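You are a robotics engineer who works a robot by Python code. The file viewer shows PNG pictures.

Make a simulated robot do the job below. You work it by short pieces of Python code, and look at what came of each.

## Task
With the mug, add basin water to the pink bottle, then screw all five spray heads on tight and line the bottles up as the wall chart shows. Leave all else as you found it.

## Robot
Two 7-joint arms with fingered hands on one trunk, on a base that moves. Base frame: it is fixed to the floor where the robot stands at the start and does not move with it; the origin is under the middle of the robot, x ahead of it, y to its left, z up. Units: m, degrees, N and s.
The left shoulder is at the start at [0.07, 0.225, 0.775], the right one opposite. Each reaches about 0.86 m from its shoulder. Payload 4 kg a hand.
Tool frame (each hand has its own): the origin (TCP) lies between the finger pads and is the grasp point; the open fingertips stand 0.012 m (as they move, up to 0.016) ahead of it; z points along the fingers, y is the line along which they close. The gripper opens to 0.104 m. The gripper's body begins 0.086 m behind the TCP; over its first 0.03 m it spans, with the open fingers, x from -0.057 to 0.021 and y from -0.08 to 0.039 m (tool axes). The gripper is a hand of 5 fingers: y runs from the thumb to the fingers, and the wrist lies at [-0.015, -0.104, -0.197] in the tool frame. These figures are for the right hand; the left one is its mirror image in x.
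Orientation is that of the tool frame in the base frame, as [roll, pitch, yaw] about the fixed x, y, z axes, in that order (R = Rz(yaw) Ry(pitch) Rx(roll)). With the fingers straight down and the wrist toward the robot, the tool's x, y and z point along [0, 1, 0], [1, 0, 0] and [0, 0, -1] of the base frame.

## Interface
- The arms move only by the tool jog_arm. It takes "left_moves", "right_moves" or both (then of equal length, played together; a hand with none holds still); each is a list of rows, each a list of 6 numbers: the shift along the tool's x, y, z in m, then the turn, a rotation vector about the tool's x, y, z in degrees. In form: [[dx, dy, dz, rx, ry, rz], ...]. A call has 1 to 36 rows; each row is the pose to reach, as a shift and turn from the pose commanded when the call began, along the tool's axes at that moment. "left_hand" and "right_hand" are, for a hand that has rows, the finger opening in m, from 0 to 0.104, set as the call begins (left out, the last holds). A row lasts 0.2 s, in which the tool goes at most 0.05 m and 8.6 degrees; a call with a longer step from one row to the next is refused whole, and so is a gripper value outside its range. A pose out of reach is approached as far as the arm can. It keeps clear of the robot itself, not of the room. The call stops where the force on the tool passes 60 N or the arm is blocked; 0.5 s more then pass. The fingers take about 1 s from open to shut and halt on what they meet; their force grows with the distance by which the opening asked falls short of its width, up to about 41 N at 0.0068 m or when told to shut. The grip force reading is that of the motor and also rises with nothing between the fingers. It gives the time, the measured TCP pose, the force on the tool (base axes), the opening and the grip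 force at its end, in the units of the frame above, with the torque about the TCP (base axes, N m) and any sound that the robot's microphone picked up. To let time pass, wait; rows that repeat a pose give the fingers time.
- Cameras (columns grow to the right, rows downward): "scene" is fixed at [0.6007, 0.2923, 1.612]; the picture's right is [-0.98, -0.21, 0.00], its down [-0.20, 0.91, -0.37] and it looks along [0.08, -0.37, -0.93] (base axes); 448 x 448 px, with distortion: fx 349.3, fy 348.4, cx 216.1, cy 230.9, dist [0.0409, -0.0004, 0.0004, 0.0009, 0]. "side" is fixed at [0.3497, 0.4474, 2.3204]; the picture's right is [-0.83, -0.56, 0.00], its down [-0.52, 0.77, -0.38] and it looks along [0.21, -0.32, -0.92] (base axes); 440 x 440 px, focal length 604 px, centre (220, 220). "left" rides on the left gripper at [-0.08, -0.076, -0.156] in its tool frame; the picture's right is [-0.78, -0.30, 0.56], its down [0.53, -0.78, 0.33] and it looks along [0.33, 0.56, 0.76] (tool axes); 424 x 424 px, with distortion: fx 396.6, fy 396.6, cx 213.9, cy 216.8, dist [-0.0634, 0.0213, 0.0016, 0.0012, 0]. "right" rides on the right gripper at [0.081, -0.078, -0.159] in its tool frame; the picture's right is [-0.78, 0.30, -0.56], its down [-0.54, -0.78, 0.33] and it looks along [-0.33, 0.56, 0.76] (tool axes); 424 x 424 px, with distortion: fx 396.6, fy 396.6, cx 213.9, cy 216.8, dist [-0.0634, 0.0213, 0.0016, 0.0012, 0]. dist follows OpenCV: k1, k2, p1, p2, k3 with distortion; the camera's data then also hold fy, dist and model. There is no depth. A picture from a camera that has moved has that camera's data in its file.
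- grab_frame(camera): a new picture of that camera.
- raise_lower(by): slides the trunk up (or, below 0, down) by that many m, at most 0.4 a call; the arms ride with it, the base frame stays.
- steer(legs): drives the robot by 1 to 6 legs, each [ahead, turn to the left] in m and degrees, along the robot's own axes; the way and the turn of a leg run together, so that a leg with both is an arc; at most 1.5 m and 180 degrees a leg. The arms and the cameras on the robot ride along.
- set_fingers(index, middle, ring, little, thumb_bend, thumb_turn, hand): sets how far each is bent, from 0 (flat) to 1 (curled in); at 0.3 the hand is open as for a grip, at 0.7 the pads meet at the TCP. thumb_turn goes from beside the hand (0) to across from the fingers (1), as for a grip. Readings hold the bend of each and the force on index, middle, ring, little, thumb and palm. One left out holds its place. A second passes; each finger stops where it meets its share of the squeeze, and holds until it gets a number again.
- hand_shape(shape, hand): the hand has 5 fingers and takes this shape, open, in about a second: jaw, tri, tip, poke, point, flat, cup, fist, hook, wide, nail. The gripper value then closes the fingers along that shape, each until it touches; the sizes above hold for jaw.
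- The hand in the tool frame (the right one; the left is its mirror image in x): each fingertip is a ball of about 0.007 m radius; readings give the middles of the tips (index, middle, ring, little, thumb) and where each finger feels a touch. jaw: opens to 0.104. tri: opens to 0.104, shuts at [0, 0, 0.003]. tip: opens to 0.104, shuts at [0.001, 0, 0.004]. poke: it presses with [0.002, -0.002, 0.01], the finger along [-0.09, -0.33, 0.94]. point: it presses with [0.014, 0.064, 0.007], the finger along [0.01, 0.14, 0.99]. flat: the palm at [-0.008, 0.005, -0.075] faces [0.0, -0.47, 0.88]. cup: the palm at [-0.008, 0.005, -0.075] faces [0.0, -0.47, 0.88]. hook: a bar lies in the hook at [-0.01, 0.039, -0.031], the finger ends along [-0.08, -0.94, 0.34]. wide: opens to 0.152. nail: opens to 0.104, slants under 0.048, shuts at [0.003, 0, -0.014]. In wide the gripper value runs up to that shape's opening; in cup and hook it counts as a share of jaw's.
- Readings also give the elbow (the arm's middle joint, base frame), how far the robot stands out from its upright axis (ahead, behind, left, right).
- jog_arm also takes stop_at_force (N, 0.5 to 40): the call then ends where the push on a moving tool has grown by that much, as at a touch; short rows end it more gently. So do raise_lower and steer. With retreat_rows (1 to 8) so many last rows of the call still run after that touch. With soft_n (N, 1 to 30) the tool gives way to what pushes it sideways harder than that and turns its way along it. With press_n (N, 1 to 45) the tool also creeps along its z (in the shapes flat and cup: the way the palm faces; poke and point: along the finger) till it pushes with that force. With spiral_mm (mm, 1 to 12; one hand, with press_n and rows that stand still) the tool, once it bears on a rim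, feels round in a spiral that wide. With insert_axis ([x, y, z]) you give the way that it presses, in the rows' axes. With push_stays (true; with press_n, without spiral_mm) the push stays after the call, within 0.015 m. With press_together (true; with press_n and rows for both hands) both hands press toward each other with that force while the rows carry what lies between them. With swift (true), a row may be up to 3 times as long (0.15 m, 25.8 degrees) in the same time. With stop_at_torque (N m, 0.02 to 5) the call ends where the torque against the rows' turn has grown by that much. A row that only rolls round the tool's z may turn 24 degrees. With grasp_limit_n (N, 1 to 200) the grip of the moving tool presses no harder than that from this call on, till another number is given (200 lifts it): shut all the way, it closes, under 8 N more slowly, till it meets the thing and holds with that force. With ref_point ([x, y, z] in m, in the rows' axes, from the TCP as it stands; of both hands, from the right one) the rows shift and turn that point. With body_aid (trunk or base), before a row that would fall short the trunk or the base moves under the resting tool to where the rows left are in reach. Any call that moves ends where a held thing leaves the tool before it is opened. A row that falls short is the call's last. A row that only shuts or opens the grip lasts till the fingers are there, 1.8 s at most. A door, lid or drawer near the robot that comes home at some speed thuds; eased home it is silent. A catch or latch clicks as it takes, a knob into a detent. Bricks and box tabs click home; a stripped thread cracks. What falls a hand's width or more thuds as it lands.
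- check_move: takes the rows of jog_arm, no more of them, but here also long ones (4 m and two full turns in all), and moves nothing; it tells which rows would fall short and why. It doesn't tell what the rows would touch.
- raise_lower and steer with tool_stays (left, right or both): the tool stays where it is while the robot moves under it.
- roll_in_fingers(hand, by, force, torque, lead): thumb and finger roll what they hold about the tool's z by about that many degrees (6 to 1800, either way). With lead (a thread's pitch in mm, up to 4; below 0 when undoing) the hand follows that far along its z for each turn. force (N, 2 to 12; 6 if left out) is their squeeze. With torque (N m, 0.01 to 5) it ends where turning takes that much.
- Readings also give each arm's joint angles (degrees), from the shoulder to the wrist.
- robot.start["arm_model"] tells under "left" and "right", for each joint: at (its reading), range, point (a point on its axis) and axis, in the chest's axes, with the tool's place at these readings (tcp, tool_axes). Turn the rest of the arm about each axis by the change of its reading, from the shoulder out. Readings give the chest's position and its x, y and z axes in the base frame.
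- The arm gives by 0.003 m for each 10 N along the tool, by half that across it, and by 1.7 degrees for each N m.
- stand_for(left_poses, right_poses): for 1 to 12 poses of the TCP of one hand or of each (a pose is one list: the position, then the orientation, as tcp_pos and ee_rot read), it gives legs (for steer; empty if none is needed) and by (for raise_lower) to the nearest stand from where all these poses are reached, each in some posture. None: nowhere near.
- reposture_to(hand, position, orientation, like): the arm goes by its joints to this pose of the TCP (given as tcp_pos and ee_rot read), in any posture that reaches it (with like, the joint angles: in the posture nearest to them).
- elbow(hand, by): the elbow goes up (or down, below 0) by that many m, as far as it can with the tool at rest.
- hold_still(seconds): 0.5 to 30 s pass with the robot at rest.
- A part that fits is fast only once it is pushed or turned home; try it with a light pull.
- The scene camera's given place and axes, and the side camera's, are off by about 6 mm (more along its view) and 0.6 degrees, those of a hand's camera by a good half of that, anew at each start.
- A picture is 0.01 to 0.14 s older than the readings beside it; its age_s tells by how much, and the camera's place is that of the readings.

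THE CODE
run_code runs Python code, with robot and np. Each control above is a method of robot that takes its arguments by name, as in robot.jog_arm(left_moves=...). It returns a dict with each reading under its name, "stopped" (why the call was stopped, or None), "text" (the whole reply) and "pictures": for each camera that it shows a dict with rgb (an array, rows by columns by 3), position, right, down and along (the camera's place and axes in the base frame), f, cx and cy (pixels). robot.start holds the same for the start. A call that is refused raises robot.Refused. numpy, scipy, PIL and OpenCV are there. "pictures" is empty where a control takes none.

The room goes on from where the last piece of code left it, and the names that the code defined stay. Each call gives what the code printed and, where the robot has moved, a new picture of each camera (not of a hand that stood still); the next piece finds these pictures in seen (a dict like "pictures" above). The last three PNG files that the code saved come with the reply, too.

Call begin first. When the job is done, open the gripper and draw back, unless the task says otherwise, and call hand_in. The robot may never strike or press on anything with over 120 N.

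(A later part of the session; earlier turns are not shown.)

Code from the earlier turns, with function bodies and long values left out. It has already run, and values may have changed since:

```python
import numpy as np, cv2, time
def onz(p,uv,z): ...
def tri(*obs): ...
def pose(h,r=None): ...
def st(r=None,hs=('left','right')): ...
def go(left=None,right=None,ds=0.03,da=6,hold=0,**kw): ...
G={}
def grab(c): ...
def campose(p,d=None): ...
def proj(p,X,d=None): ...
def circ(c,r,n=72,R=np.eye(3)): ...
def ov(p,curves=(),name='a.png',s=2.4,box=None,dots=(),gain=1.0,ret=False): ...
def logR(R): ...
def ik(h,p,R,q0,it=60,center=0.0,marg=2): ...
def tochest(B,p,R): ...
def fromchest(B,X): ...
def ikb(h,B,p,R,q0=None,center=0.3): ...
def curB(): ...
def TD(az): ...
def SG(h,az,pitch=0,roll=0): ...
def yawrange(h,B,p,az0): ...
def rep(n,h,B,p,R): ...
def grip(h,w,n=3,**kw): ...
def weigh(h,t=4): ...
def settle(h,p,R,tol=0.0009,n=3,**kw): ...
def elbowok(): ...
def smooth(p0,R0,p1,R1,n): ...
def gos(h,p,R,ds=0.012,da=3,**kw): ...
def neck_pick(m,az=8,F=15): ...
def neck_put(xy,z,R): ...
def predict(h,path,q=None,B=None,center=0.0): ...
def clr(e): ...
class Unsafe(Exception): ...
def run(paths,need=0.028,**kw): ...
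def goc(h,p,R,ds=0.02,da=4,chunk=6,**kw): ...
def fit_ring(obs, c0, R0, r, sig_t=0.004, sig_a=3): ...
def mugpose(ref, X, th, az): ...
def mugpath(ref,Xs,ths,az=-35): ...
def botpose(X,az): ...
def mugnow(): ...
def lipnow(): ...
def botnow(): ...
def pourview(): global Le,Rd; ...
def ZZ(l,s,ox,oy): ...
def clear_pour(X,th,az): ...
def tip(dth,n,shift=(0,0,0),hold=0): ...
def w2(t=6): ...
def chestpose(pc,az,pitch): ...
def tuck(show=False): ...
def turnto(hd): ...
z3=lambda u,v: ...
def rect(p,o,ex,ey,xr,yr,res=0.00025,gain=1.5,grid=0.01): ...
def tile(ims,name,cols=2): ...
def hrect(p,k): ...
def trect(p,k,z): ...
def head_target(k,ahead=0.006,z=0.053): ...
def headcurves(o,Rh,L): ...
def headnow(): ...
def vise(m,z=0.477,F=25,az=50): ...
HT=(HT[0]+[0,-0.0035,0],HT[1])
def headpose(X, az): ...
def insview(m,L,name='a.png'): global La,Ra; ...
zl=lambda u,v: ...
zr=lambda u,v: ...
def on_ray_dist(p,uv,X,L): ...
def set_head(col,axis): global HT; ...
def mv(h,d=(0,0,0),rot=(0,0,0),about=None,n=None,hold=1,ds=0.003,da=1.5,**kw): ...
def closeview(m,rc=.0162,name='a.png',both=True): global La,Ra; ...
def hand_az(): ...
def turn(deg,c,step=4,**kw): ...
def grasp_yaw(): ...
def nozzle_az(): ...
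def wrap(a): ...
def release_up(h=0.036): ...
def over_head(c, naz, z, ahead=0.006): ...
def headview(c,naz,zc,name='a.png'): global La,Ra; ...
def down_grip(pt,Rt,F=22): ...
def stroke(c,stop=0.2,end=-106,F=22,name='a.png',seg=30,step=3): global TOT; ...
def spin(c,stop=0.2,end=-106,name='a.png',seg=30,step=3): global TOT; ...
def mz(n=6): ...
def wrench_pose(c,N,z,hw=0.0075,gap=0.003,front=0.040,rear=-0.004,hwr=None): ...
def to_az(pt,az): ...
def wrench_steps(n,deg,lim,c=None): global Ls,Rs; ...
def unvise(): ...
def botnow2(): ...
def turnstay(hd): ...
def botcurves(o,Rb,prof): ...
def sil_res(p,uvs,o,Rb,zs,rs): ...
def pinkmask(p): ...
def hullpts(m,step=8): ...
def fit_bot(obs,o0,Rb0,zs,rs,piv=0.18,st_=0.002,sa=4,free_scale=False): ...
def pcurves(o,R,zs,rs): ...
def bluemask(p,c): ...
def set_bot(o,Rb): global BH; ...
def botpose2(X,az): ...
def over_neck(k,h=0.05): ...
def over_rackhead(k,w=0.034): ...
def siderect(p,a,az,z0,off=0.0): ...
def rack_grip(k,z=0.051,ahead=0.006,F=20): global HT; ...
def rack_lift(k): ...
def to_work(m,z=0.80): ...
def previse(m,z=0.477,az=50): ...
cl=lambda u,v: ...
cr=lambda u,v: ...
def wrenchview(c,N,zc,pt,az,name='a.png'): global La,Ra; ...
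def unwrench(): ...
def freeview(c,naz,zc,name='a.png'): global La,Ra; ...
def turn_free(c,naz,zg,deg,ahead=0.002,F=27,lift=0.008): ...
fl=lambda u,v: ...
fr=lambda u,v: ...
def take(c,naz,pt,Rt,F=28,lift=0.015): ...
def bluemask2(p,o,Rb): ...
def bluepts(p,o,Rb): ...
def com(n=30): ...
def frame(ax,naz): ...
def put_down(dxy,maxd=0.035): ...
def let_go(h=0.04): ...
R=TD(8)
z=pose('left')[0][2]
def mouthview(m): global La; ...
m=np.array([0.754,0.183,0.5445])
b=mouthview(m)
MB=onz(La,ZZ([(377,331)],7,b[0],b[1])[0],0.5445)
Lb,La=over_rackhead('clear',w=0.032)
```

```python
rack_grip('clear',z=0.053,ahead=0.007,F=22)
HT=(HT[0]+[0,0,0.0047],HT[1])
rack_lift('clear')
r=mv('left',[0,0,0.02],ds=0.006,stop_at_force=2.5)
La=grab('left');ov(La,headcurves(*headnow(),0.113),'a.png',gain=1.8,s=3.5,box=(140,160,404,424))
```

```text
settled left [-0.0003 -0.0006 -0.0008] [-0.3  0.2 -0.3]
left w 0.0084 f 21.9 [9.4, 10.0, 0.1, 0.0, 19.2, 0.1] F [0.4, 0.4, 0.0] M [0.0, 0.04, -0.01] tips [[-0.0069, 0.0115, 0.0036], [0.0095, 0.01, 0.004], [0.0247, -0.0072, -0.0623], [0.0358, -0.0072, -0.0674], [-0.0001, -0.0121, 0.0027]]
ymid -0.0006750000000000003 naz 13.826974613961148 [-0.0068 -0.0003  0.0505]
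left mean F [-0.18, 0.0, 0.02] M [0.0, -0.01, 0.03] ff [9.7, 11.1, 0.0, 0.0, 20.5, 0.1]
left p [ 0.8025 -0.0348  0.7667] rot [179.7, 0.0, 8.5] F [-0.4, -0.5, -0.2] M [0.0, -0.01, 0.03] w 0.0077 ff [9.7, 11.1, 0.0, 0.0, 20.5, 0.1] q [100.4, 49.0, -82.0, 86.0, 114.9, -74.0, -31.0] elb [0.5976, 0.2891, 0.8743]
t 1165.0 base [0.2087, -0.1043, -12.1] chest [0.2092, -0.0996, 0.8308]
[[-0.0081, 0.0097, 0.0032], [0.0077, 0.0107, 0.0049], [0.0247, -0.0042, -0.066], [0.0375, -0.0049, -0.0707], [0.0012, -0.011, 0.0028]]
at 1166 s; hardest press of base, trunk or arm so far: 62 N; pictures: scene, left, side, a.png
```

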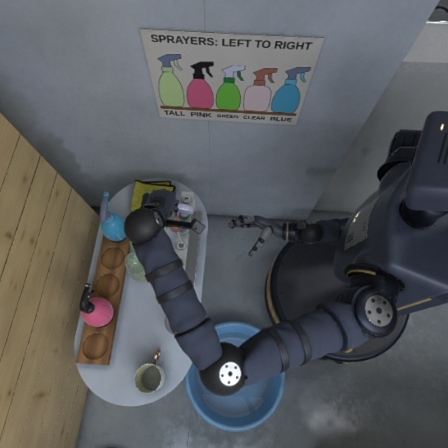

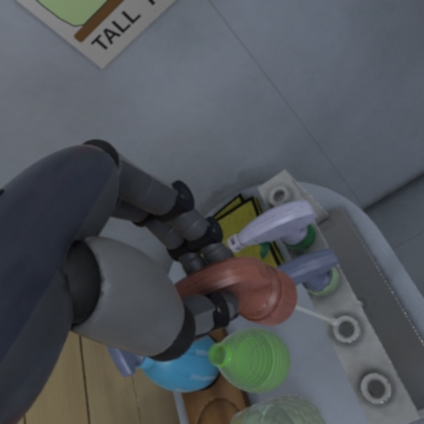

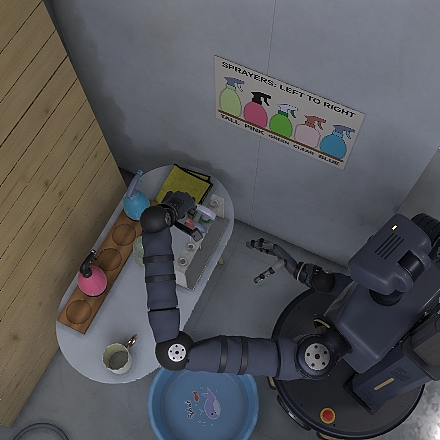

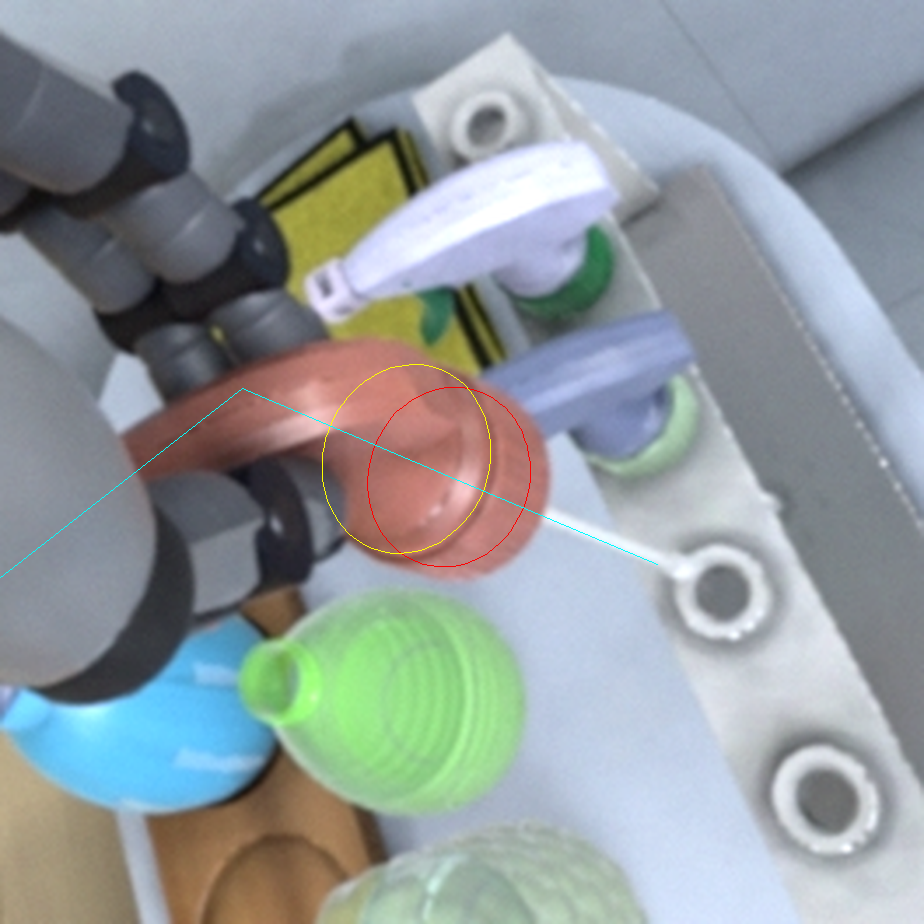

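```python
to_work(MB)
previse(MB)
Ra=grab('right')
def botrect(p,c,name='a.png',h=0.15):
    o=campose(p)[0];v=np.r_[c[:2]-o[:2],0];v/=np.linalg.norm(v);ex=np.cross(v,[0,0,1])
    rect(p,np.r_[c[:2],0.412],ex,[0,0,1],(-0.065,0.065),(-0.02,h+0.01),res=0.0002,gain=1.5).save(name)
botrect(Ra,MB)
```

```text
settled left [ 0.0001 -0.0005  0.0011] [-0.  -0.  -0.1]
base [0.2094, -0.1004, 14.7] clr 0.12 0.142
left p [0.7551 0.1799 0.8016] rot [-179.8, -0.1, 100.2] F [0.7, 0.3, -0.1] M [-0.01, 0.0, -0.05] w 0.0085 ff [10.3, 10.7, 0.1, 0.0, 20.8, 0.0] q [111.0, 36.3, -89.4, 93.9, 78.2, -79.9, 54.5] elb [0.4222, 0.3747, 0.9289]
right p [0.6987 0.1228 0.4851] rot [-179.3, -78.1, 49.7] F [0.0, -0.1, -0.4] M [-0.01, 0.0, -0.01] w 0.1038 ff [0.0, 0.0, 0.0, 0.1, 0.0, 0.1] q [11.6, -0.7, -58.6, 87.2, -67.7, -62.1, 163.4] elb [0.4022, -0.2593, 0.5081]
t 1179.6 base [0.2094, -0.1004, 14.7] chest [0.2089, -0.0999, 0.8305]
at 1180 s; hardest press of base, trunk or arm so far: 62 N; pictures: scene, right, left, side, a.png
```

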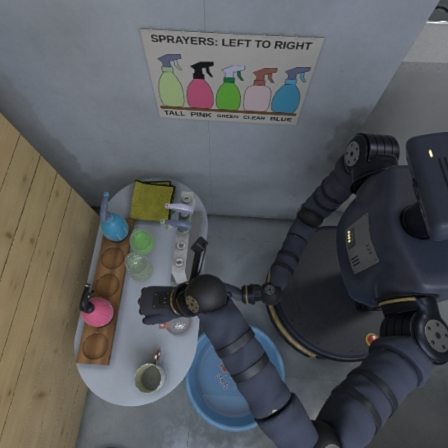

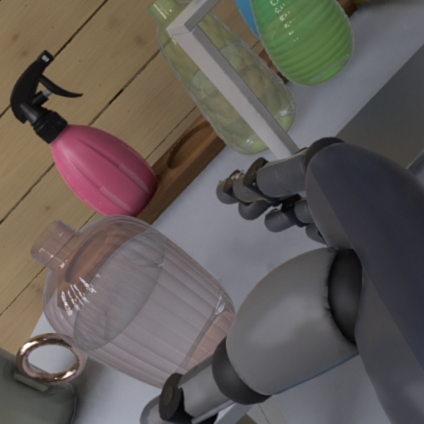

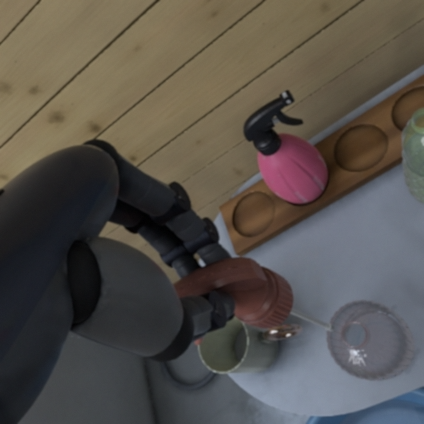

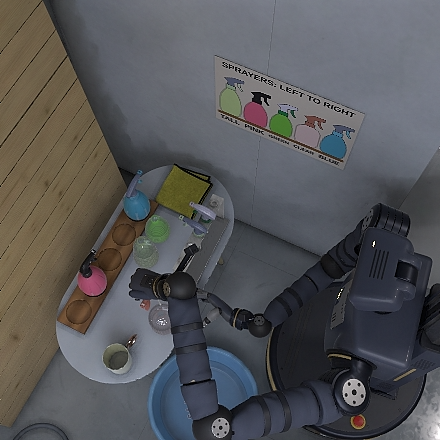

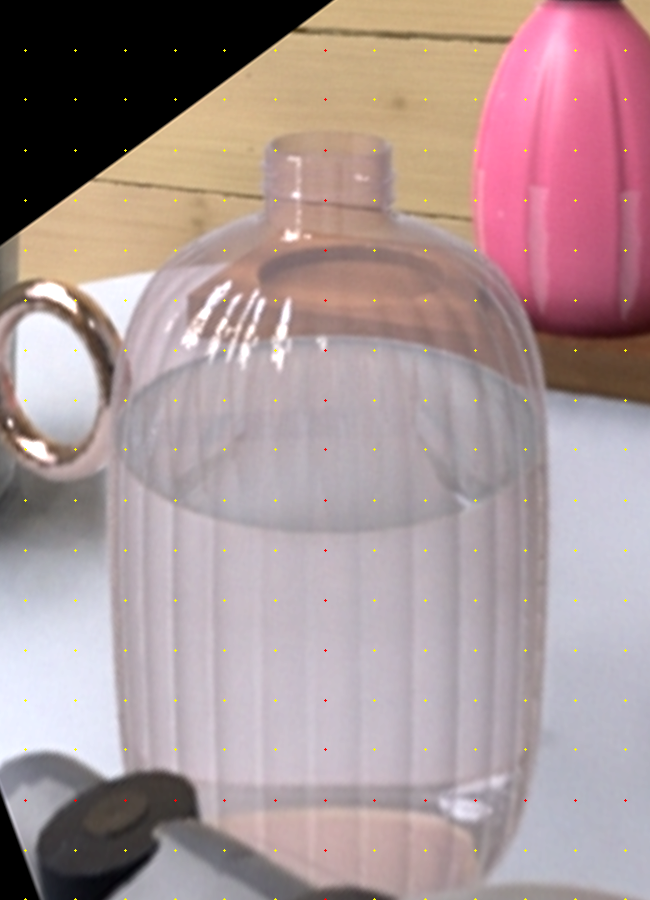

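```python
vise(MB,z=0.476)
L=0.113
gos('left',*headpose(MB+[0,0,L+0.014],25),ds=0.01,stop_at_force=2)
insview(MB,L);st(hs=['left'])
```

```text
right w 0.0749 f 25.1 [14.6, 7.1, 4.2, 1.1, 26.8, 0.0] F [-1.0, 0.5, 0.7] M [-0.07, -0.01, -0.03] tips [[0.0066, 0.0459, 0.0038], [-0.0115, 0.0469, 0.0047], [-0.0272, 0.046, 0.0002], [-0.0435, 0.0427, -0.0115], [0.0007, -0.0439, 0.0031]]
right p [0.7563 0.1838 0.4769] rot [178.0, -77.7, 51.8] F [-1.0, 0.5, 0.7] M [-0.07, -0.01, -0.03] w 0.0749 ff [14.6, 7.1, 4.2, 1.1, 26.8, 0.0] q [27.5, -8.1, -64.8, 65.4, -60.3, -63.5, 172.9] elb [0.4676, -0.1969, 0.5476]
t 1185.6 base [0.2094, -0.1004, 14.7] chest [0.2089, -0.0998, 0.8307]
left p [0.7534 0.1859 0.7271] rot [179.8, 0.4, 114.9] F [-0.6, -0.4, -0.2] M [-0.04, 0.01, 0.01] w 0.0079 ff [11.2, 10.3, 0.1, 0.0, 21.2, 0.0] q [106.0, 36.1, -95.0, 100.0, 67.7, -81.6, 75.7] elb [0.4312, 0.3806, 0.9065]
t 1189.3 base [0.2094, -0.1004, 14.7] chest [0.2084, -0.1007, 0.8319]
at 1189 s; hardest press of base, trunk or arm so far: 62 N; pictures: scene, right, left, side, a.png
```

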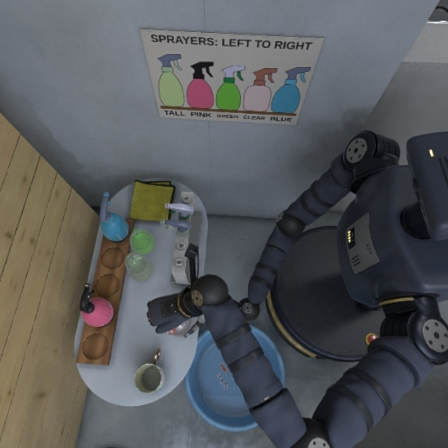

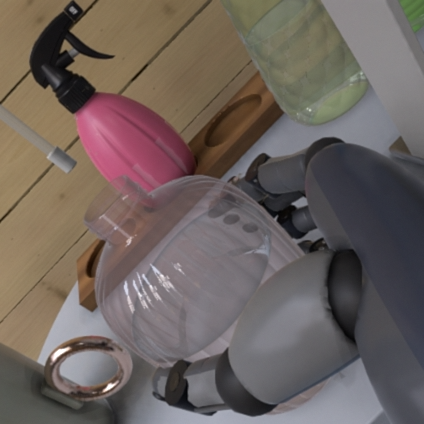

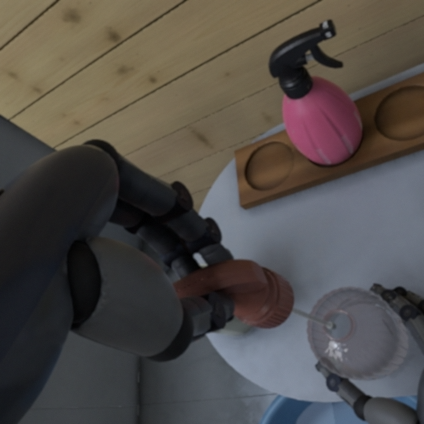

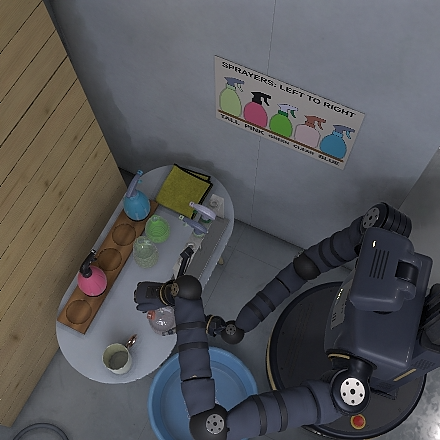

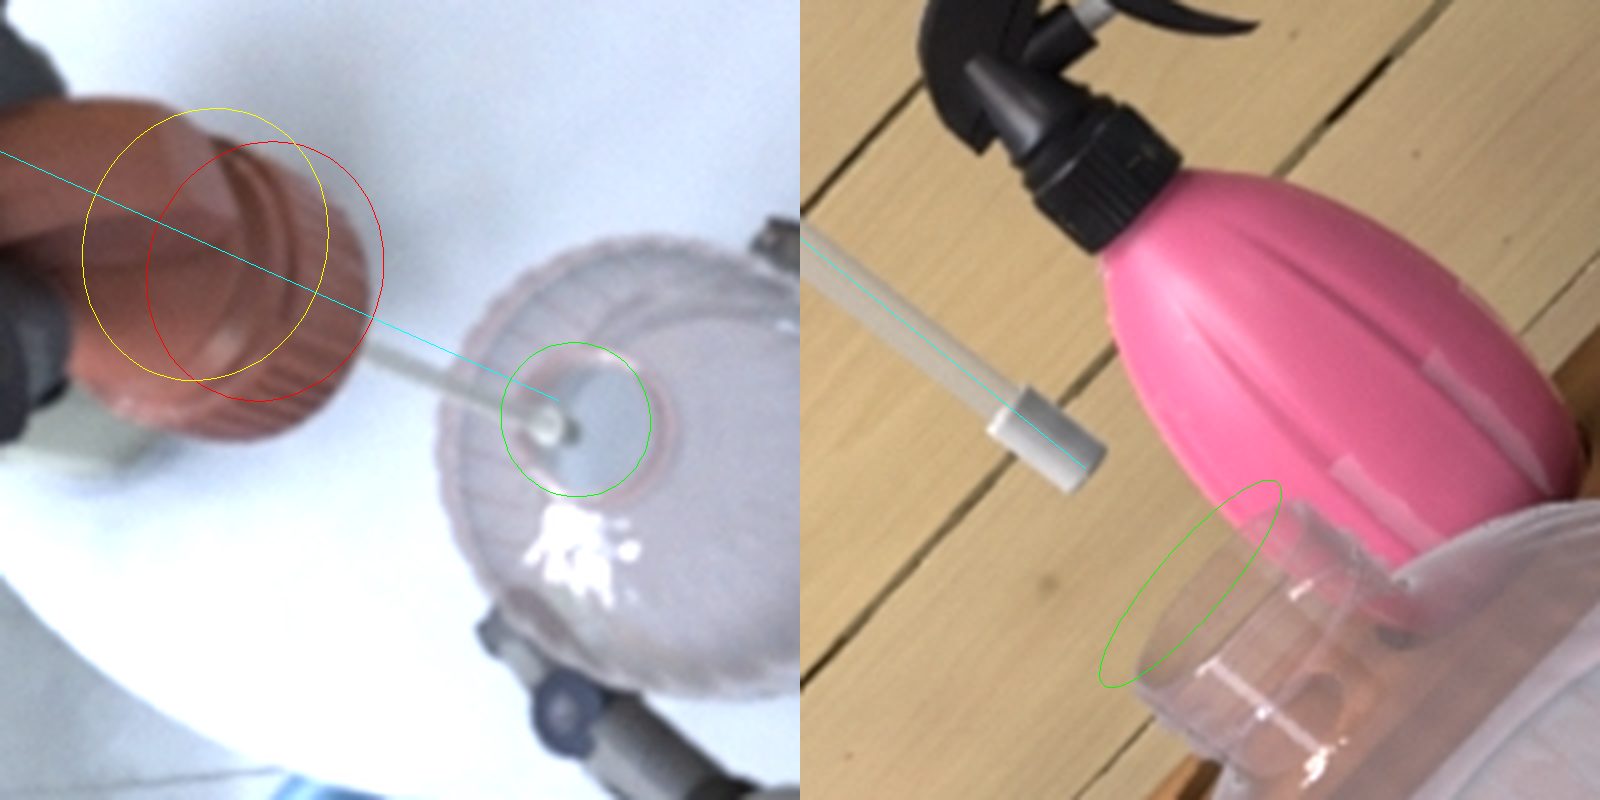

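```python
tipX,e1=tri((La,zl(558,428)),(Ra,zr(1088,472)));mX,e2=tri((La,zl(588,424)),(Ra,zr(1220,598)))
col=on_ray_dist(La,zl(243,308),tipX,L);axis=(col-tipX)/np.linalg.norm(col-tipX)
print(tipX,e1,mX,e2,headnow()[0],col,axis)
set_head(col,axis);MB=mX.copy()
d=mX-tipX;r=mv('left',[d[0],d[1],-0.006],ds=0.002,hold=2,stop_at_force=1.5)
insview(MB,L)
```

```text
[0.7519 0.1782 0.5595] [0.0007, 0.0007] [0.7547 0.1796 0.5412] [0.0002, 0.0002] [0.7563 0.1793 0.6719] [0.7516 0.1815 0.6725] [-0.0032  0.0289  0.9996]
at 1191 s; hardest press of base, trunk or arm so far: 62 N; pictures: scene, left, side, a.png
```

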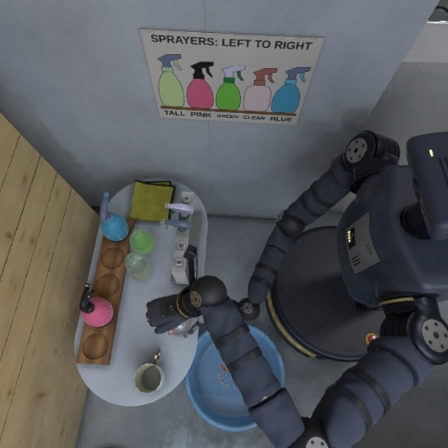

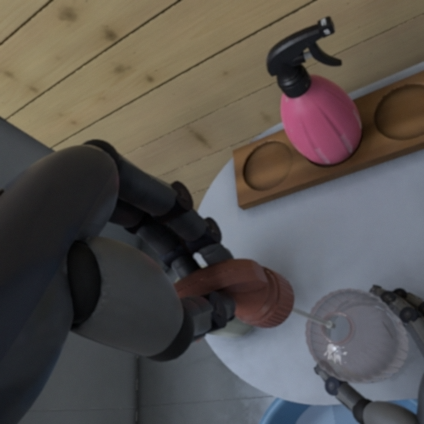

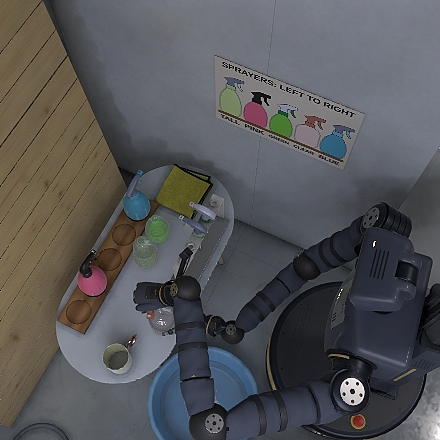

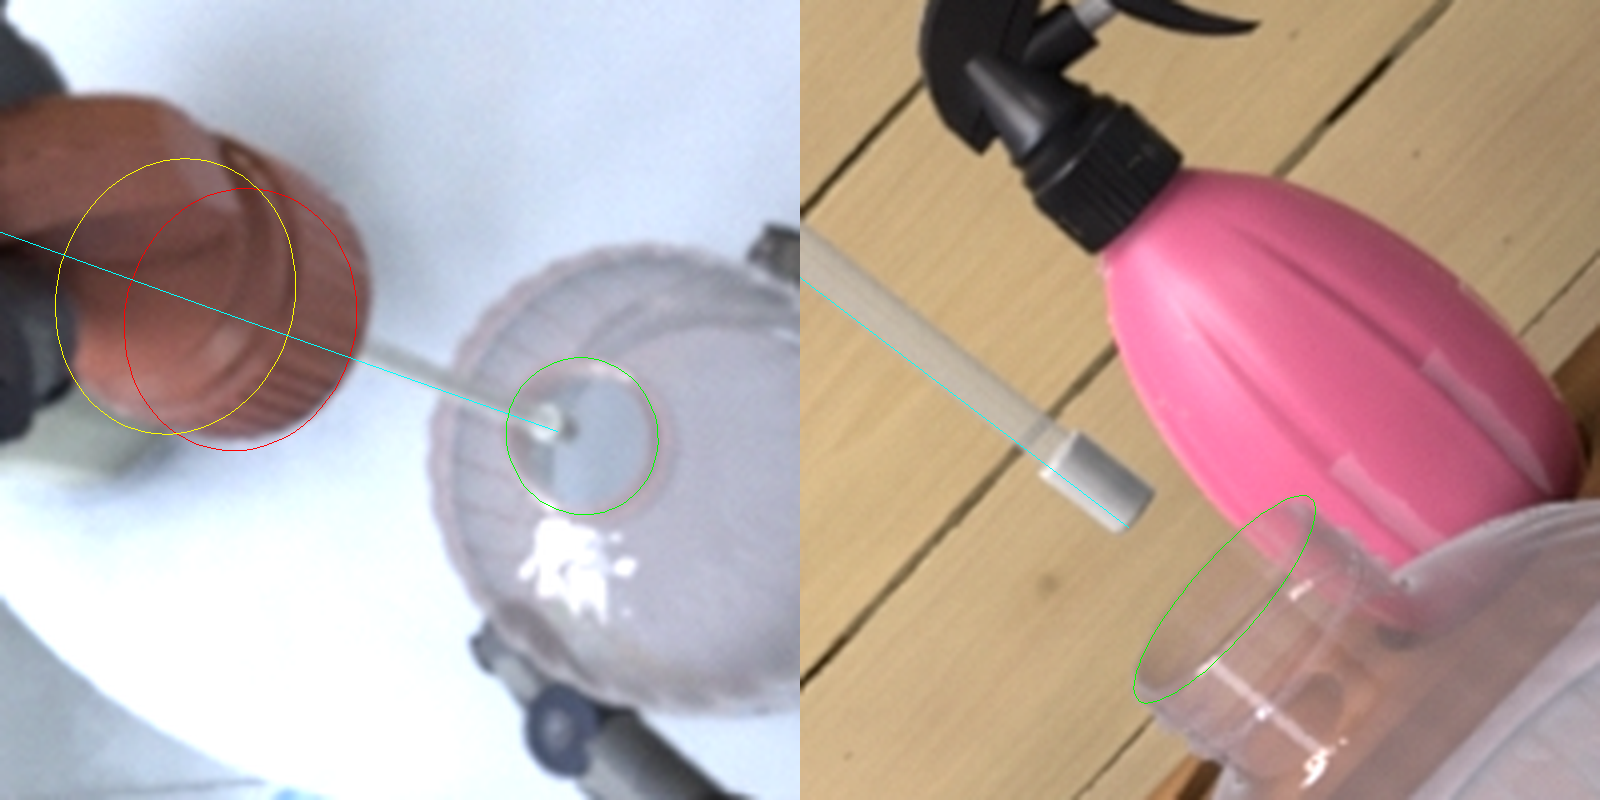

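```python
def feed(MB,gap=0.017):
    r=mv('left',[0,0,-0.028],ds=0.003,stop_at_force=1.5)
    if r['stopped']: raise RuntimeError('touch')
    r=go(left=headpose(MB+[0,0,gap],25),ds=0.005,da=1,stop_at_force=1.5)
    if r['stopped']: raise RuntimeError('touch')
    r=mv('left',[0,0,0],[0,0,100-hand_az()],about=[MB[0],MB[1],0],da=4,hold=2)
    st(hs=['left']);print(headnow()[0]-MB);closeview(MB)
feed(MB)
```

```text
left p [0.7542 0.1837 0.6129] rot [179.2, -1.8, -170.0] F [0.2, 0.2, -0.2] M [-0.01, 0.02, -0.01] w 0.008 ff [11.5, 10.6, 0.0, 0.1, 22.2, 0.0] q [98.1, 11.0, -107.3, 69.7, 80.5, -108.8, 139.2] elb [0.519, 0.2609, 0.8675]
t 1200.9 base [0.2094, -0.1004, 14.7] chest [0.2094, -0.0992, 0.8285]
[0.0011 0.0014 0.0169]
at 1201 s; hardest press of base, trunk or arm so far: 62 N; pictures: scene, right, left, side, a.png
```

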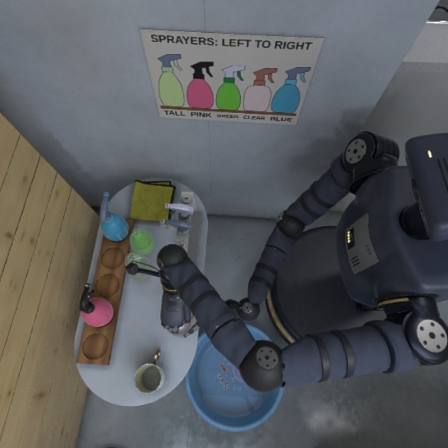

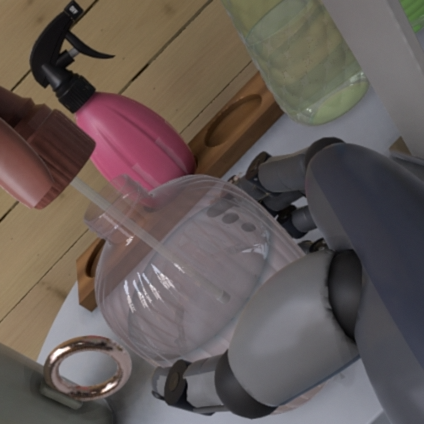

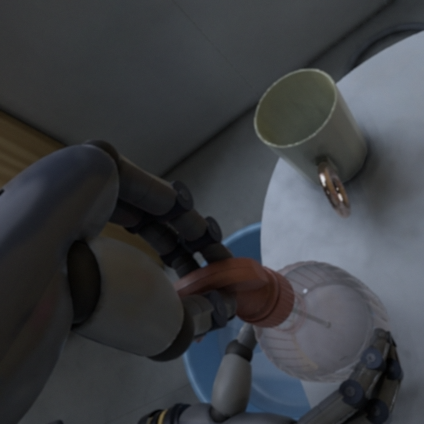

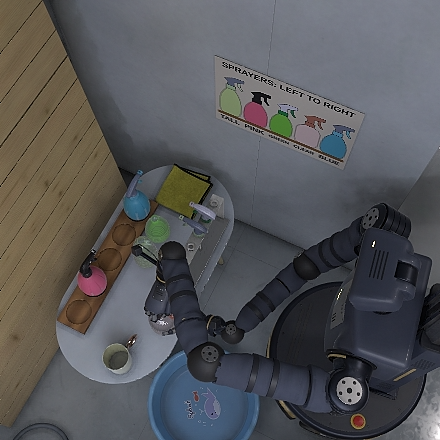

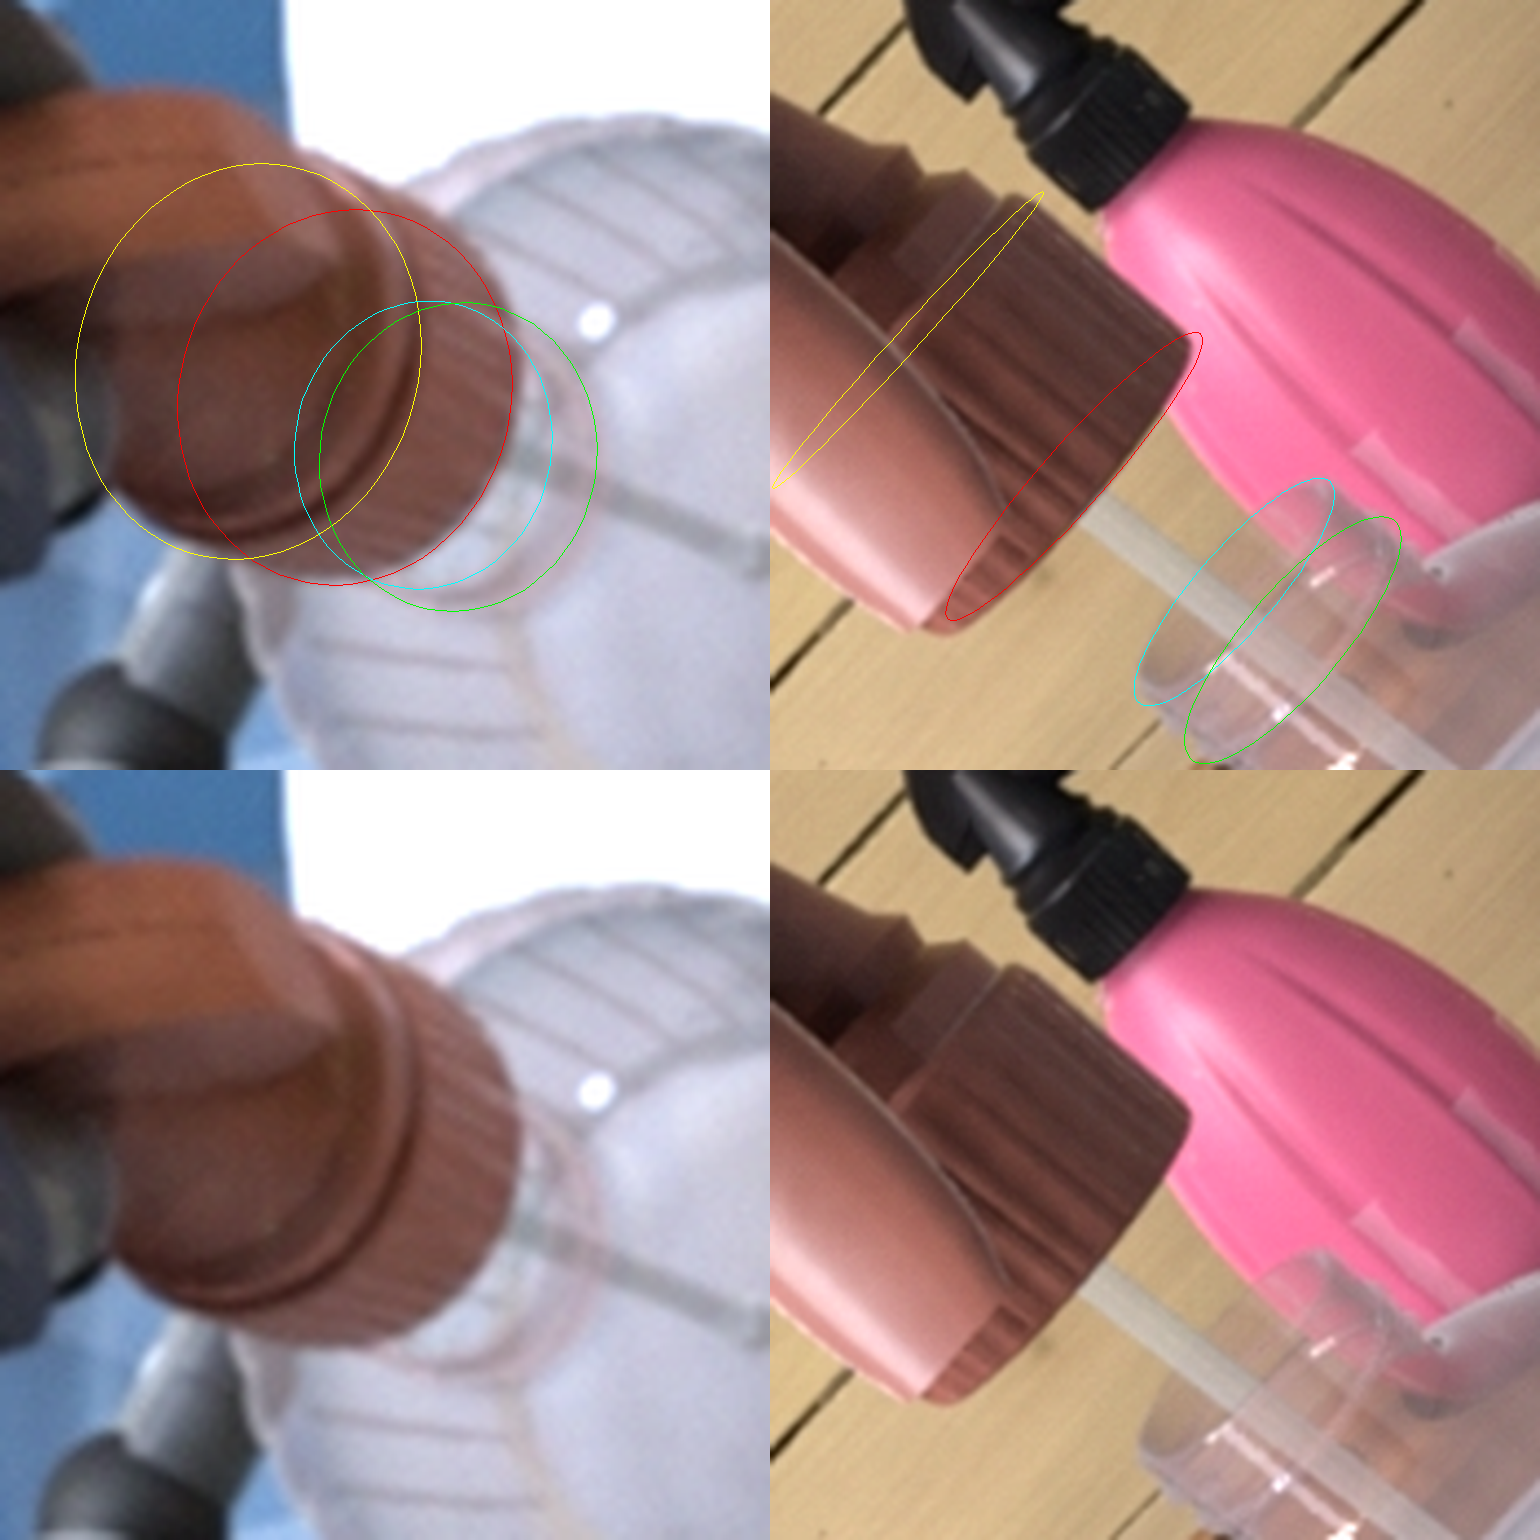

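```python
colX,e1=tri((La,cl(353,390)),(Ra,cr(1063,490)));mX2,e2=tri((La,cl(434,446)),(Ra,cr(1237,584)))
print(colX,e1,mX2,e2,mX2-colX)
d=mX2-colX;MB=mX2.copy();set_head(colX,headnow()[1][:,2])
r=mv('left',[d[0],d[1],d[2]+0.005],ds=0.002,hold=2,stop_at_force=2)
closeview(MB);st(hs=['left'])
```

```text
[0.7564 0.1821 0.5573] [0.001, 0.001] [0.7558 0.1792 0.5409] [0.0002, 0.0002] [-0.0006 -0.0029 -0.0163]
left p [0.7521 0.1815 0.6018] rot [179.1, -1.8, -170.1] F [-0.4, -0.1, 0.0] M [0.0, -0.07, -0.02] w 0.008 ff [11.6, 10.6, 0.1, 0.0, 22.2, 0.0] q [97.0, 10.8, -107.5, 69.8, 79.9, -108.2, 139.9] elb [0.5216, 0.2609, 0.8596]
t 1202.7 base [0.2094, -0.1004, 14.7] chest [0.2094, -0.0991, 0.8285]
at 1203 s; hardest press of base, trunk or arm so far: 62 N; pictures: scene, left, side, a.png
```

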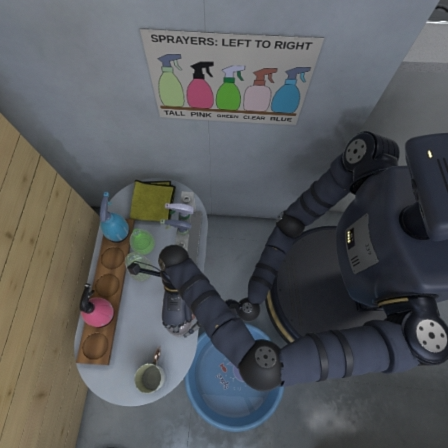

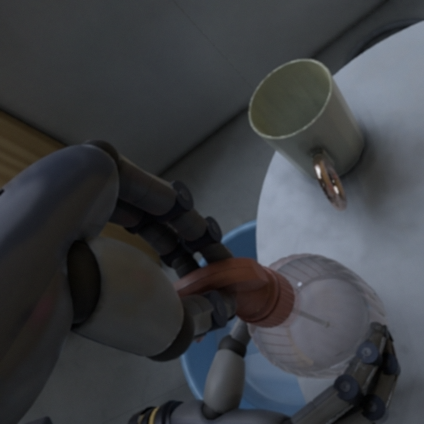

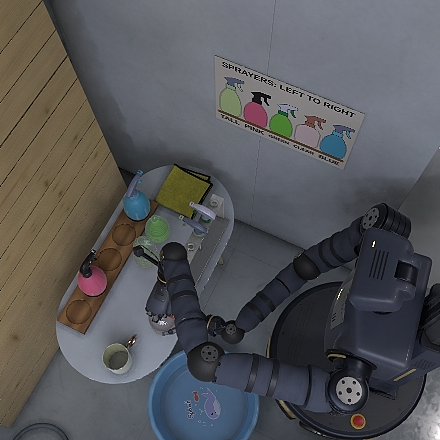

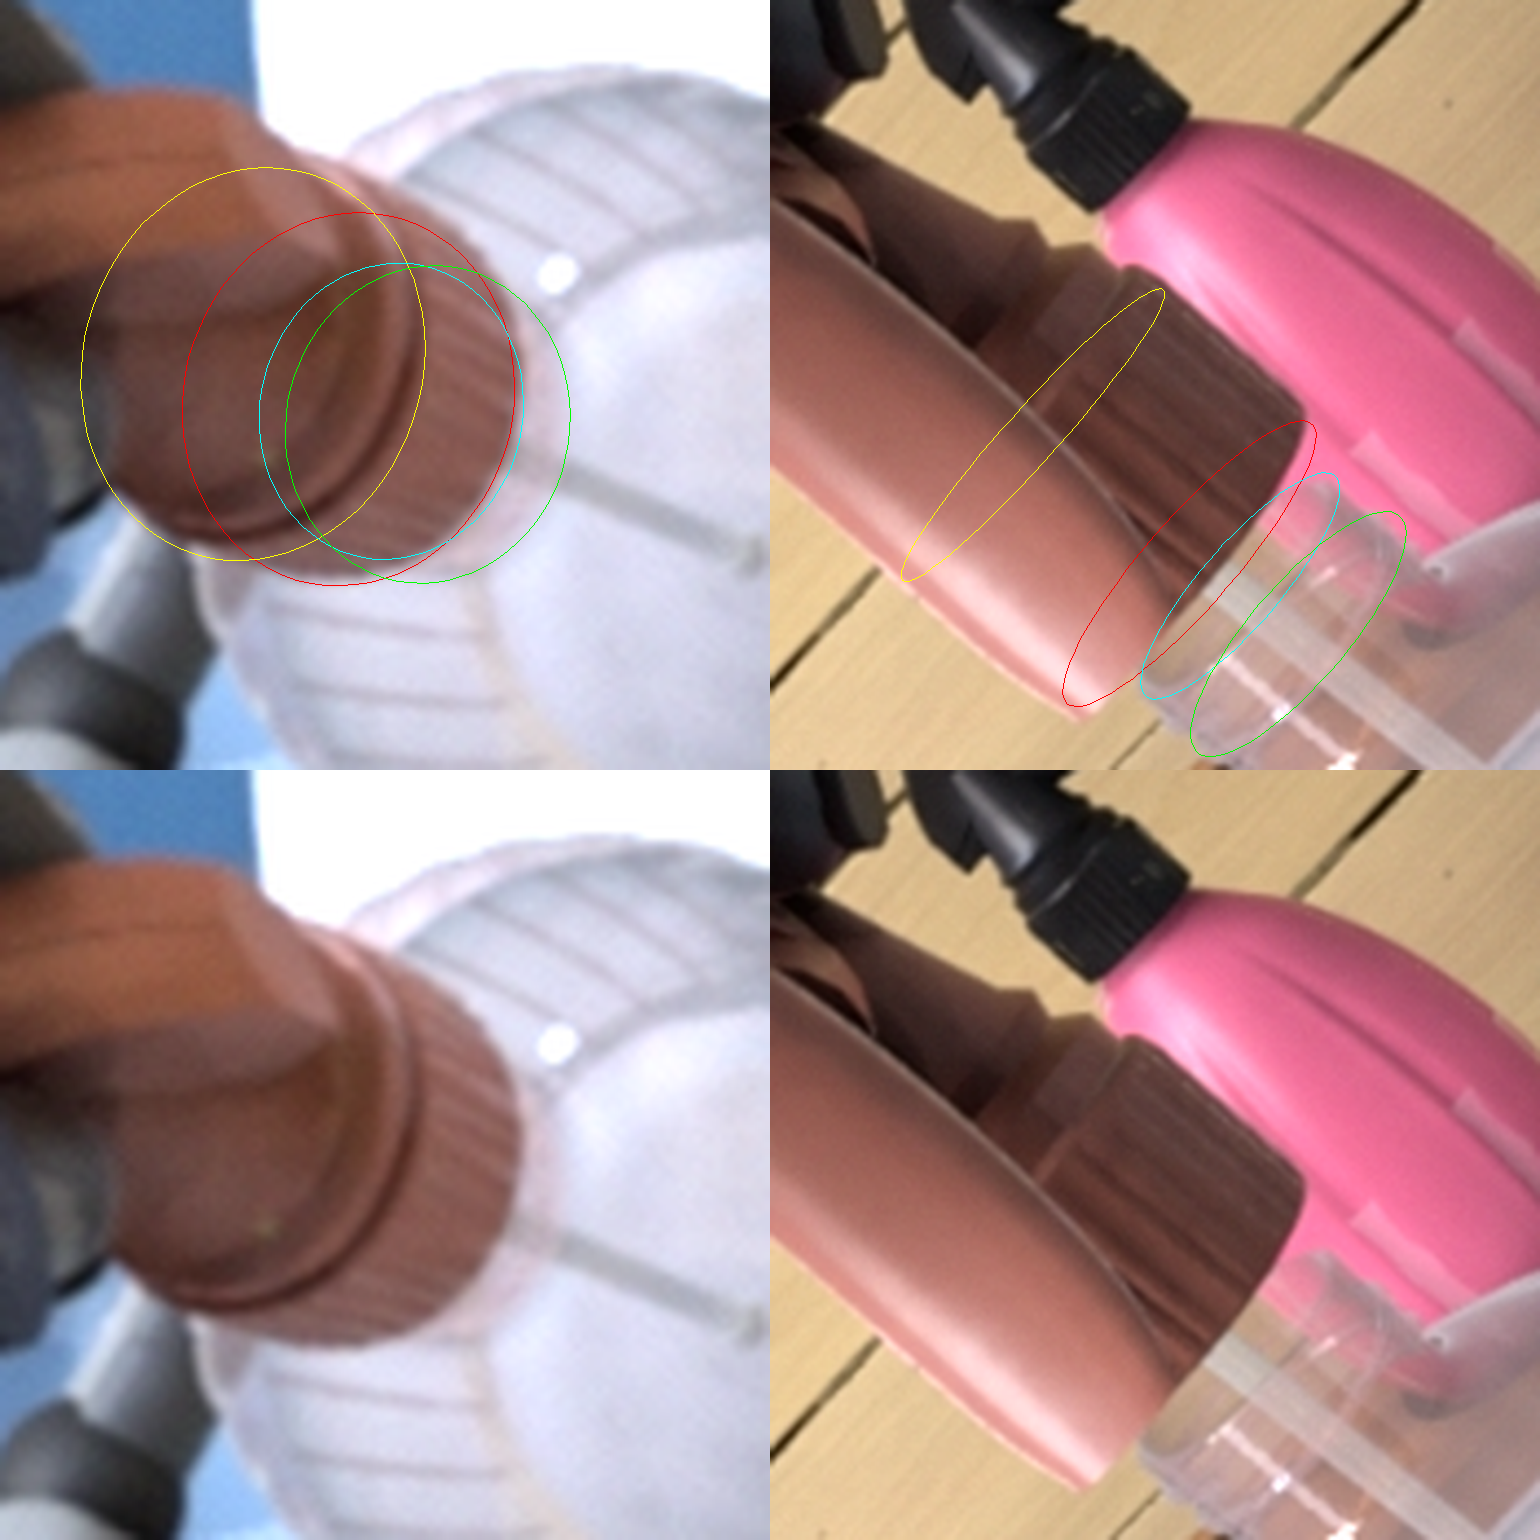

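```python
def seat():
    z0=pose('left')[0][2]
    r=mv('left',[0,0,-0.022],ds=0.0012,hold=1,stop_at_force=3);weigh('left',0.6)
    s=z0-pose('left')[0][2];print('sank',s,headnow()[0]-MB,pose('left')[0]);closeview(MB,name='b.png',both=False);return s
s=seat();AXP=MB[:2].copy();TOT=0
if s>0.011:
    hit=spin(AXP);print(nozzle_az());st()
```

```text
STOPPED: stopped in row 16 (left hand): the force on the tool changed by as much as was asked; the commanded pose now lies on the row's line, as far along as the tool got
left mean F [-0.89, -0.43, 1.22] M [0.01, 0.0, -0.02] ff [11.1, 11.1, 0.0, 0.0, 22.0, 0.1]
sank 0.013299999999999979 [-0.0014 -0.001  -0.0081] [0.7522 0.1797 0.5885]
az 99.9 -> 70.1 z 0.5872 F [-0.48, 0.18, 2.57] M [0.01, -0.01, 0.02] RM [-0.13, 0.01, -0.03] ff [11.6, 10.1, 0.0, 0.0, 21.6, 0.1] tips [0.0095, 0.0093, -0.0119]
az 70.1 -> 40.2 z 0.5861 F [-1.62, 0.84, 2.15] M [-0.02, -0.02, 0.05] RM [-0.06, 0.01, -0.02] ff [11.4, 9.9, 0.0, 0.0, 21.7, 0.1] tips [0.0095, 0.0088, -0.0119]
az 40.2 -> 9.9 z 0.5873 F [-1.53, 1.33, 2.65] M [0.02, -0.02, 0.04] RM [-0.06, 0.05, -0.04] ff [11.3, 9.6, 0.0, 0.1, 22.0, 0.0] tips [0.0095, 0.01, -0.0112]
az 9.9 -> -19.9 z 0.5866 F [-1.53, 1.99, 2.77] M [0.01, 0.06, 0.0] RM [-0.02, 0.07, -0.05] ff [10.9, 9.5, 0.0, 0.0, 22.3, 0.0] tips [0.0095, 0.01, -0.0112]
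az -19.9 -> -50.0 z 0.5862 F [-0.7, 2.3, 3.14] M [0.04, -0.01, 0.02] RM [-0.02, 0.01, -0.02] ff [11.3, 9.2, 0.0, 0.0, 22.5, 0.1] tips [0.0095, 0.01, -0.0112]
az -50.0 -> -80.0 z 0.5854 F [-0.62, 2.08, 2.71] M [0.02, -0.03, 0.0] RM [-0.06, 0.07, -0.02] ff [11.5, 9.1, 0.1, 0.1, 22.5, 0.0] tips [0.0095, 0.01, -0.0112]
az -80.0 -> -106.0 z 0.5850 F [0.72, 2.08, 3.25] M [0.02, 0.03, 0.04] RM [-0.09, -0.04, -0.05] ff [10.2, 10.3, 0.1, 0.1, 22.2, 0.0] tips [0.0118, 0.0085, -0.0114]
total 205.90523885643395 hit False
-4.588447083706418
left p [0.7601 0.1749 0.585 ] rot [178.8, -1.6, -16.0] F [1.0, 2.0, 2.7] M [0.02, 0.03, 0.04] w 0.0077 ff [10.2, 10.3, 0.1, 0.1, 22.2, 0.0] q [83.5, 22.4, -85.2, 49.0, 122.2, -89.7, -95.8] elb [0.4902, 0.3192, 0.7927]
right p [0.7554 0.1832 0.476 ] rot [177.3, -77.4, 52.6] F [-0.8, -2.1, 0.7] M [-0.09, -0.04, -0.05] w 0.0705 ff [14.9, 9.2, 3.3, 2.3, 27.9, 0.0] q [27.4, -8.0, -64.5, 66.2, -60.1, -63.7, 171.8] elb [0.4699, -0.1989, 0.5431]
t 1225.2 base [0.2094, -0.1004, 14.7] chest [0.2091, -0.0993, 0.8285]
at 1225 s; hardest press of base, trunk or arm so far: 62 N; pictures: scene, left, side, b.png, a.png
```

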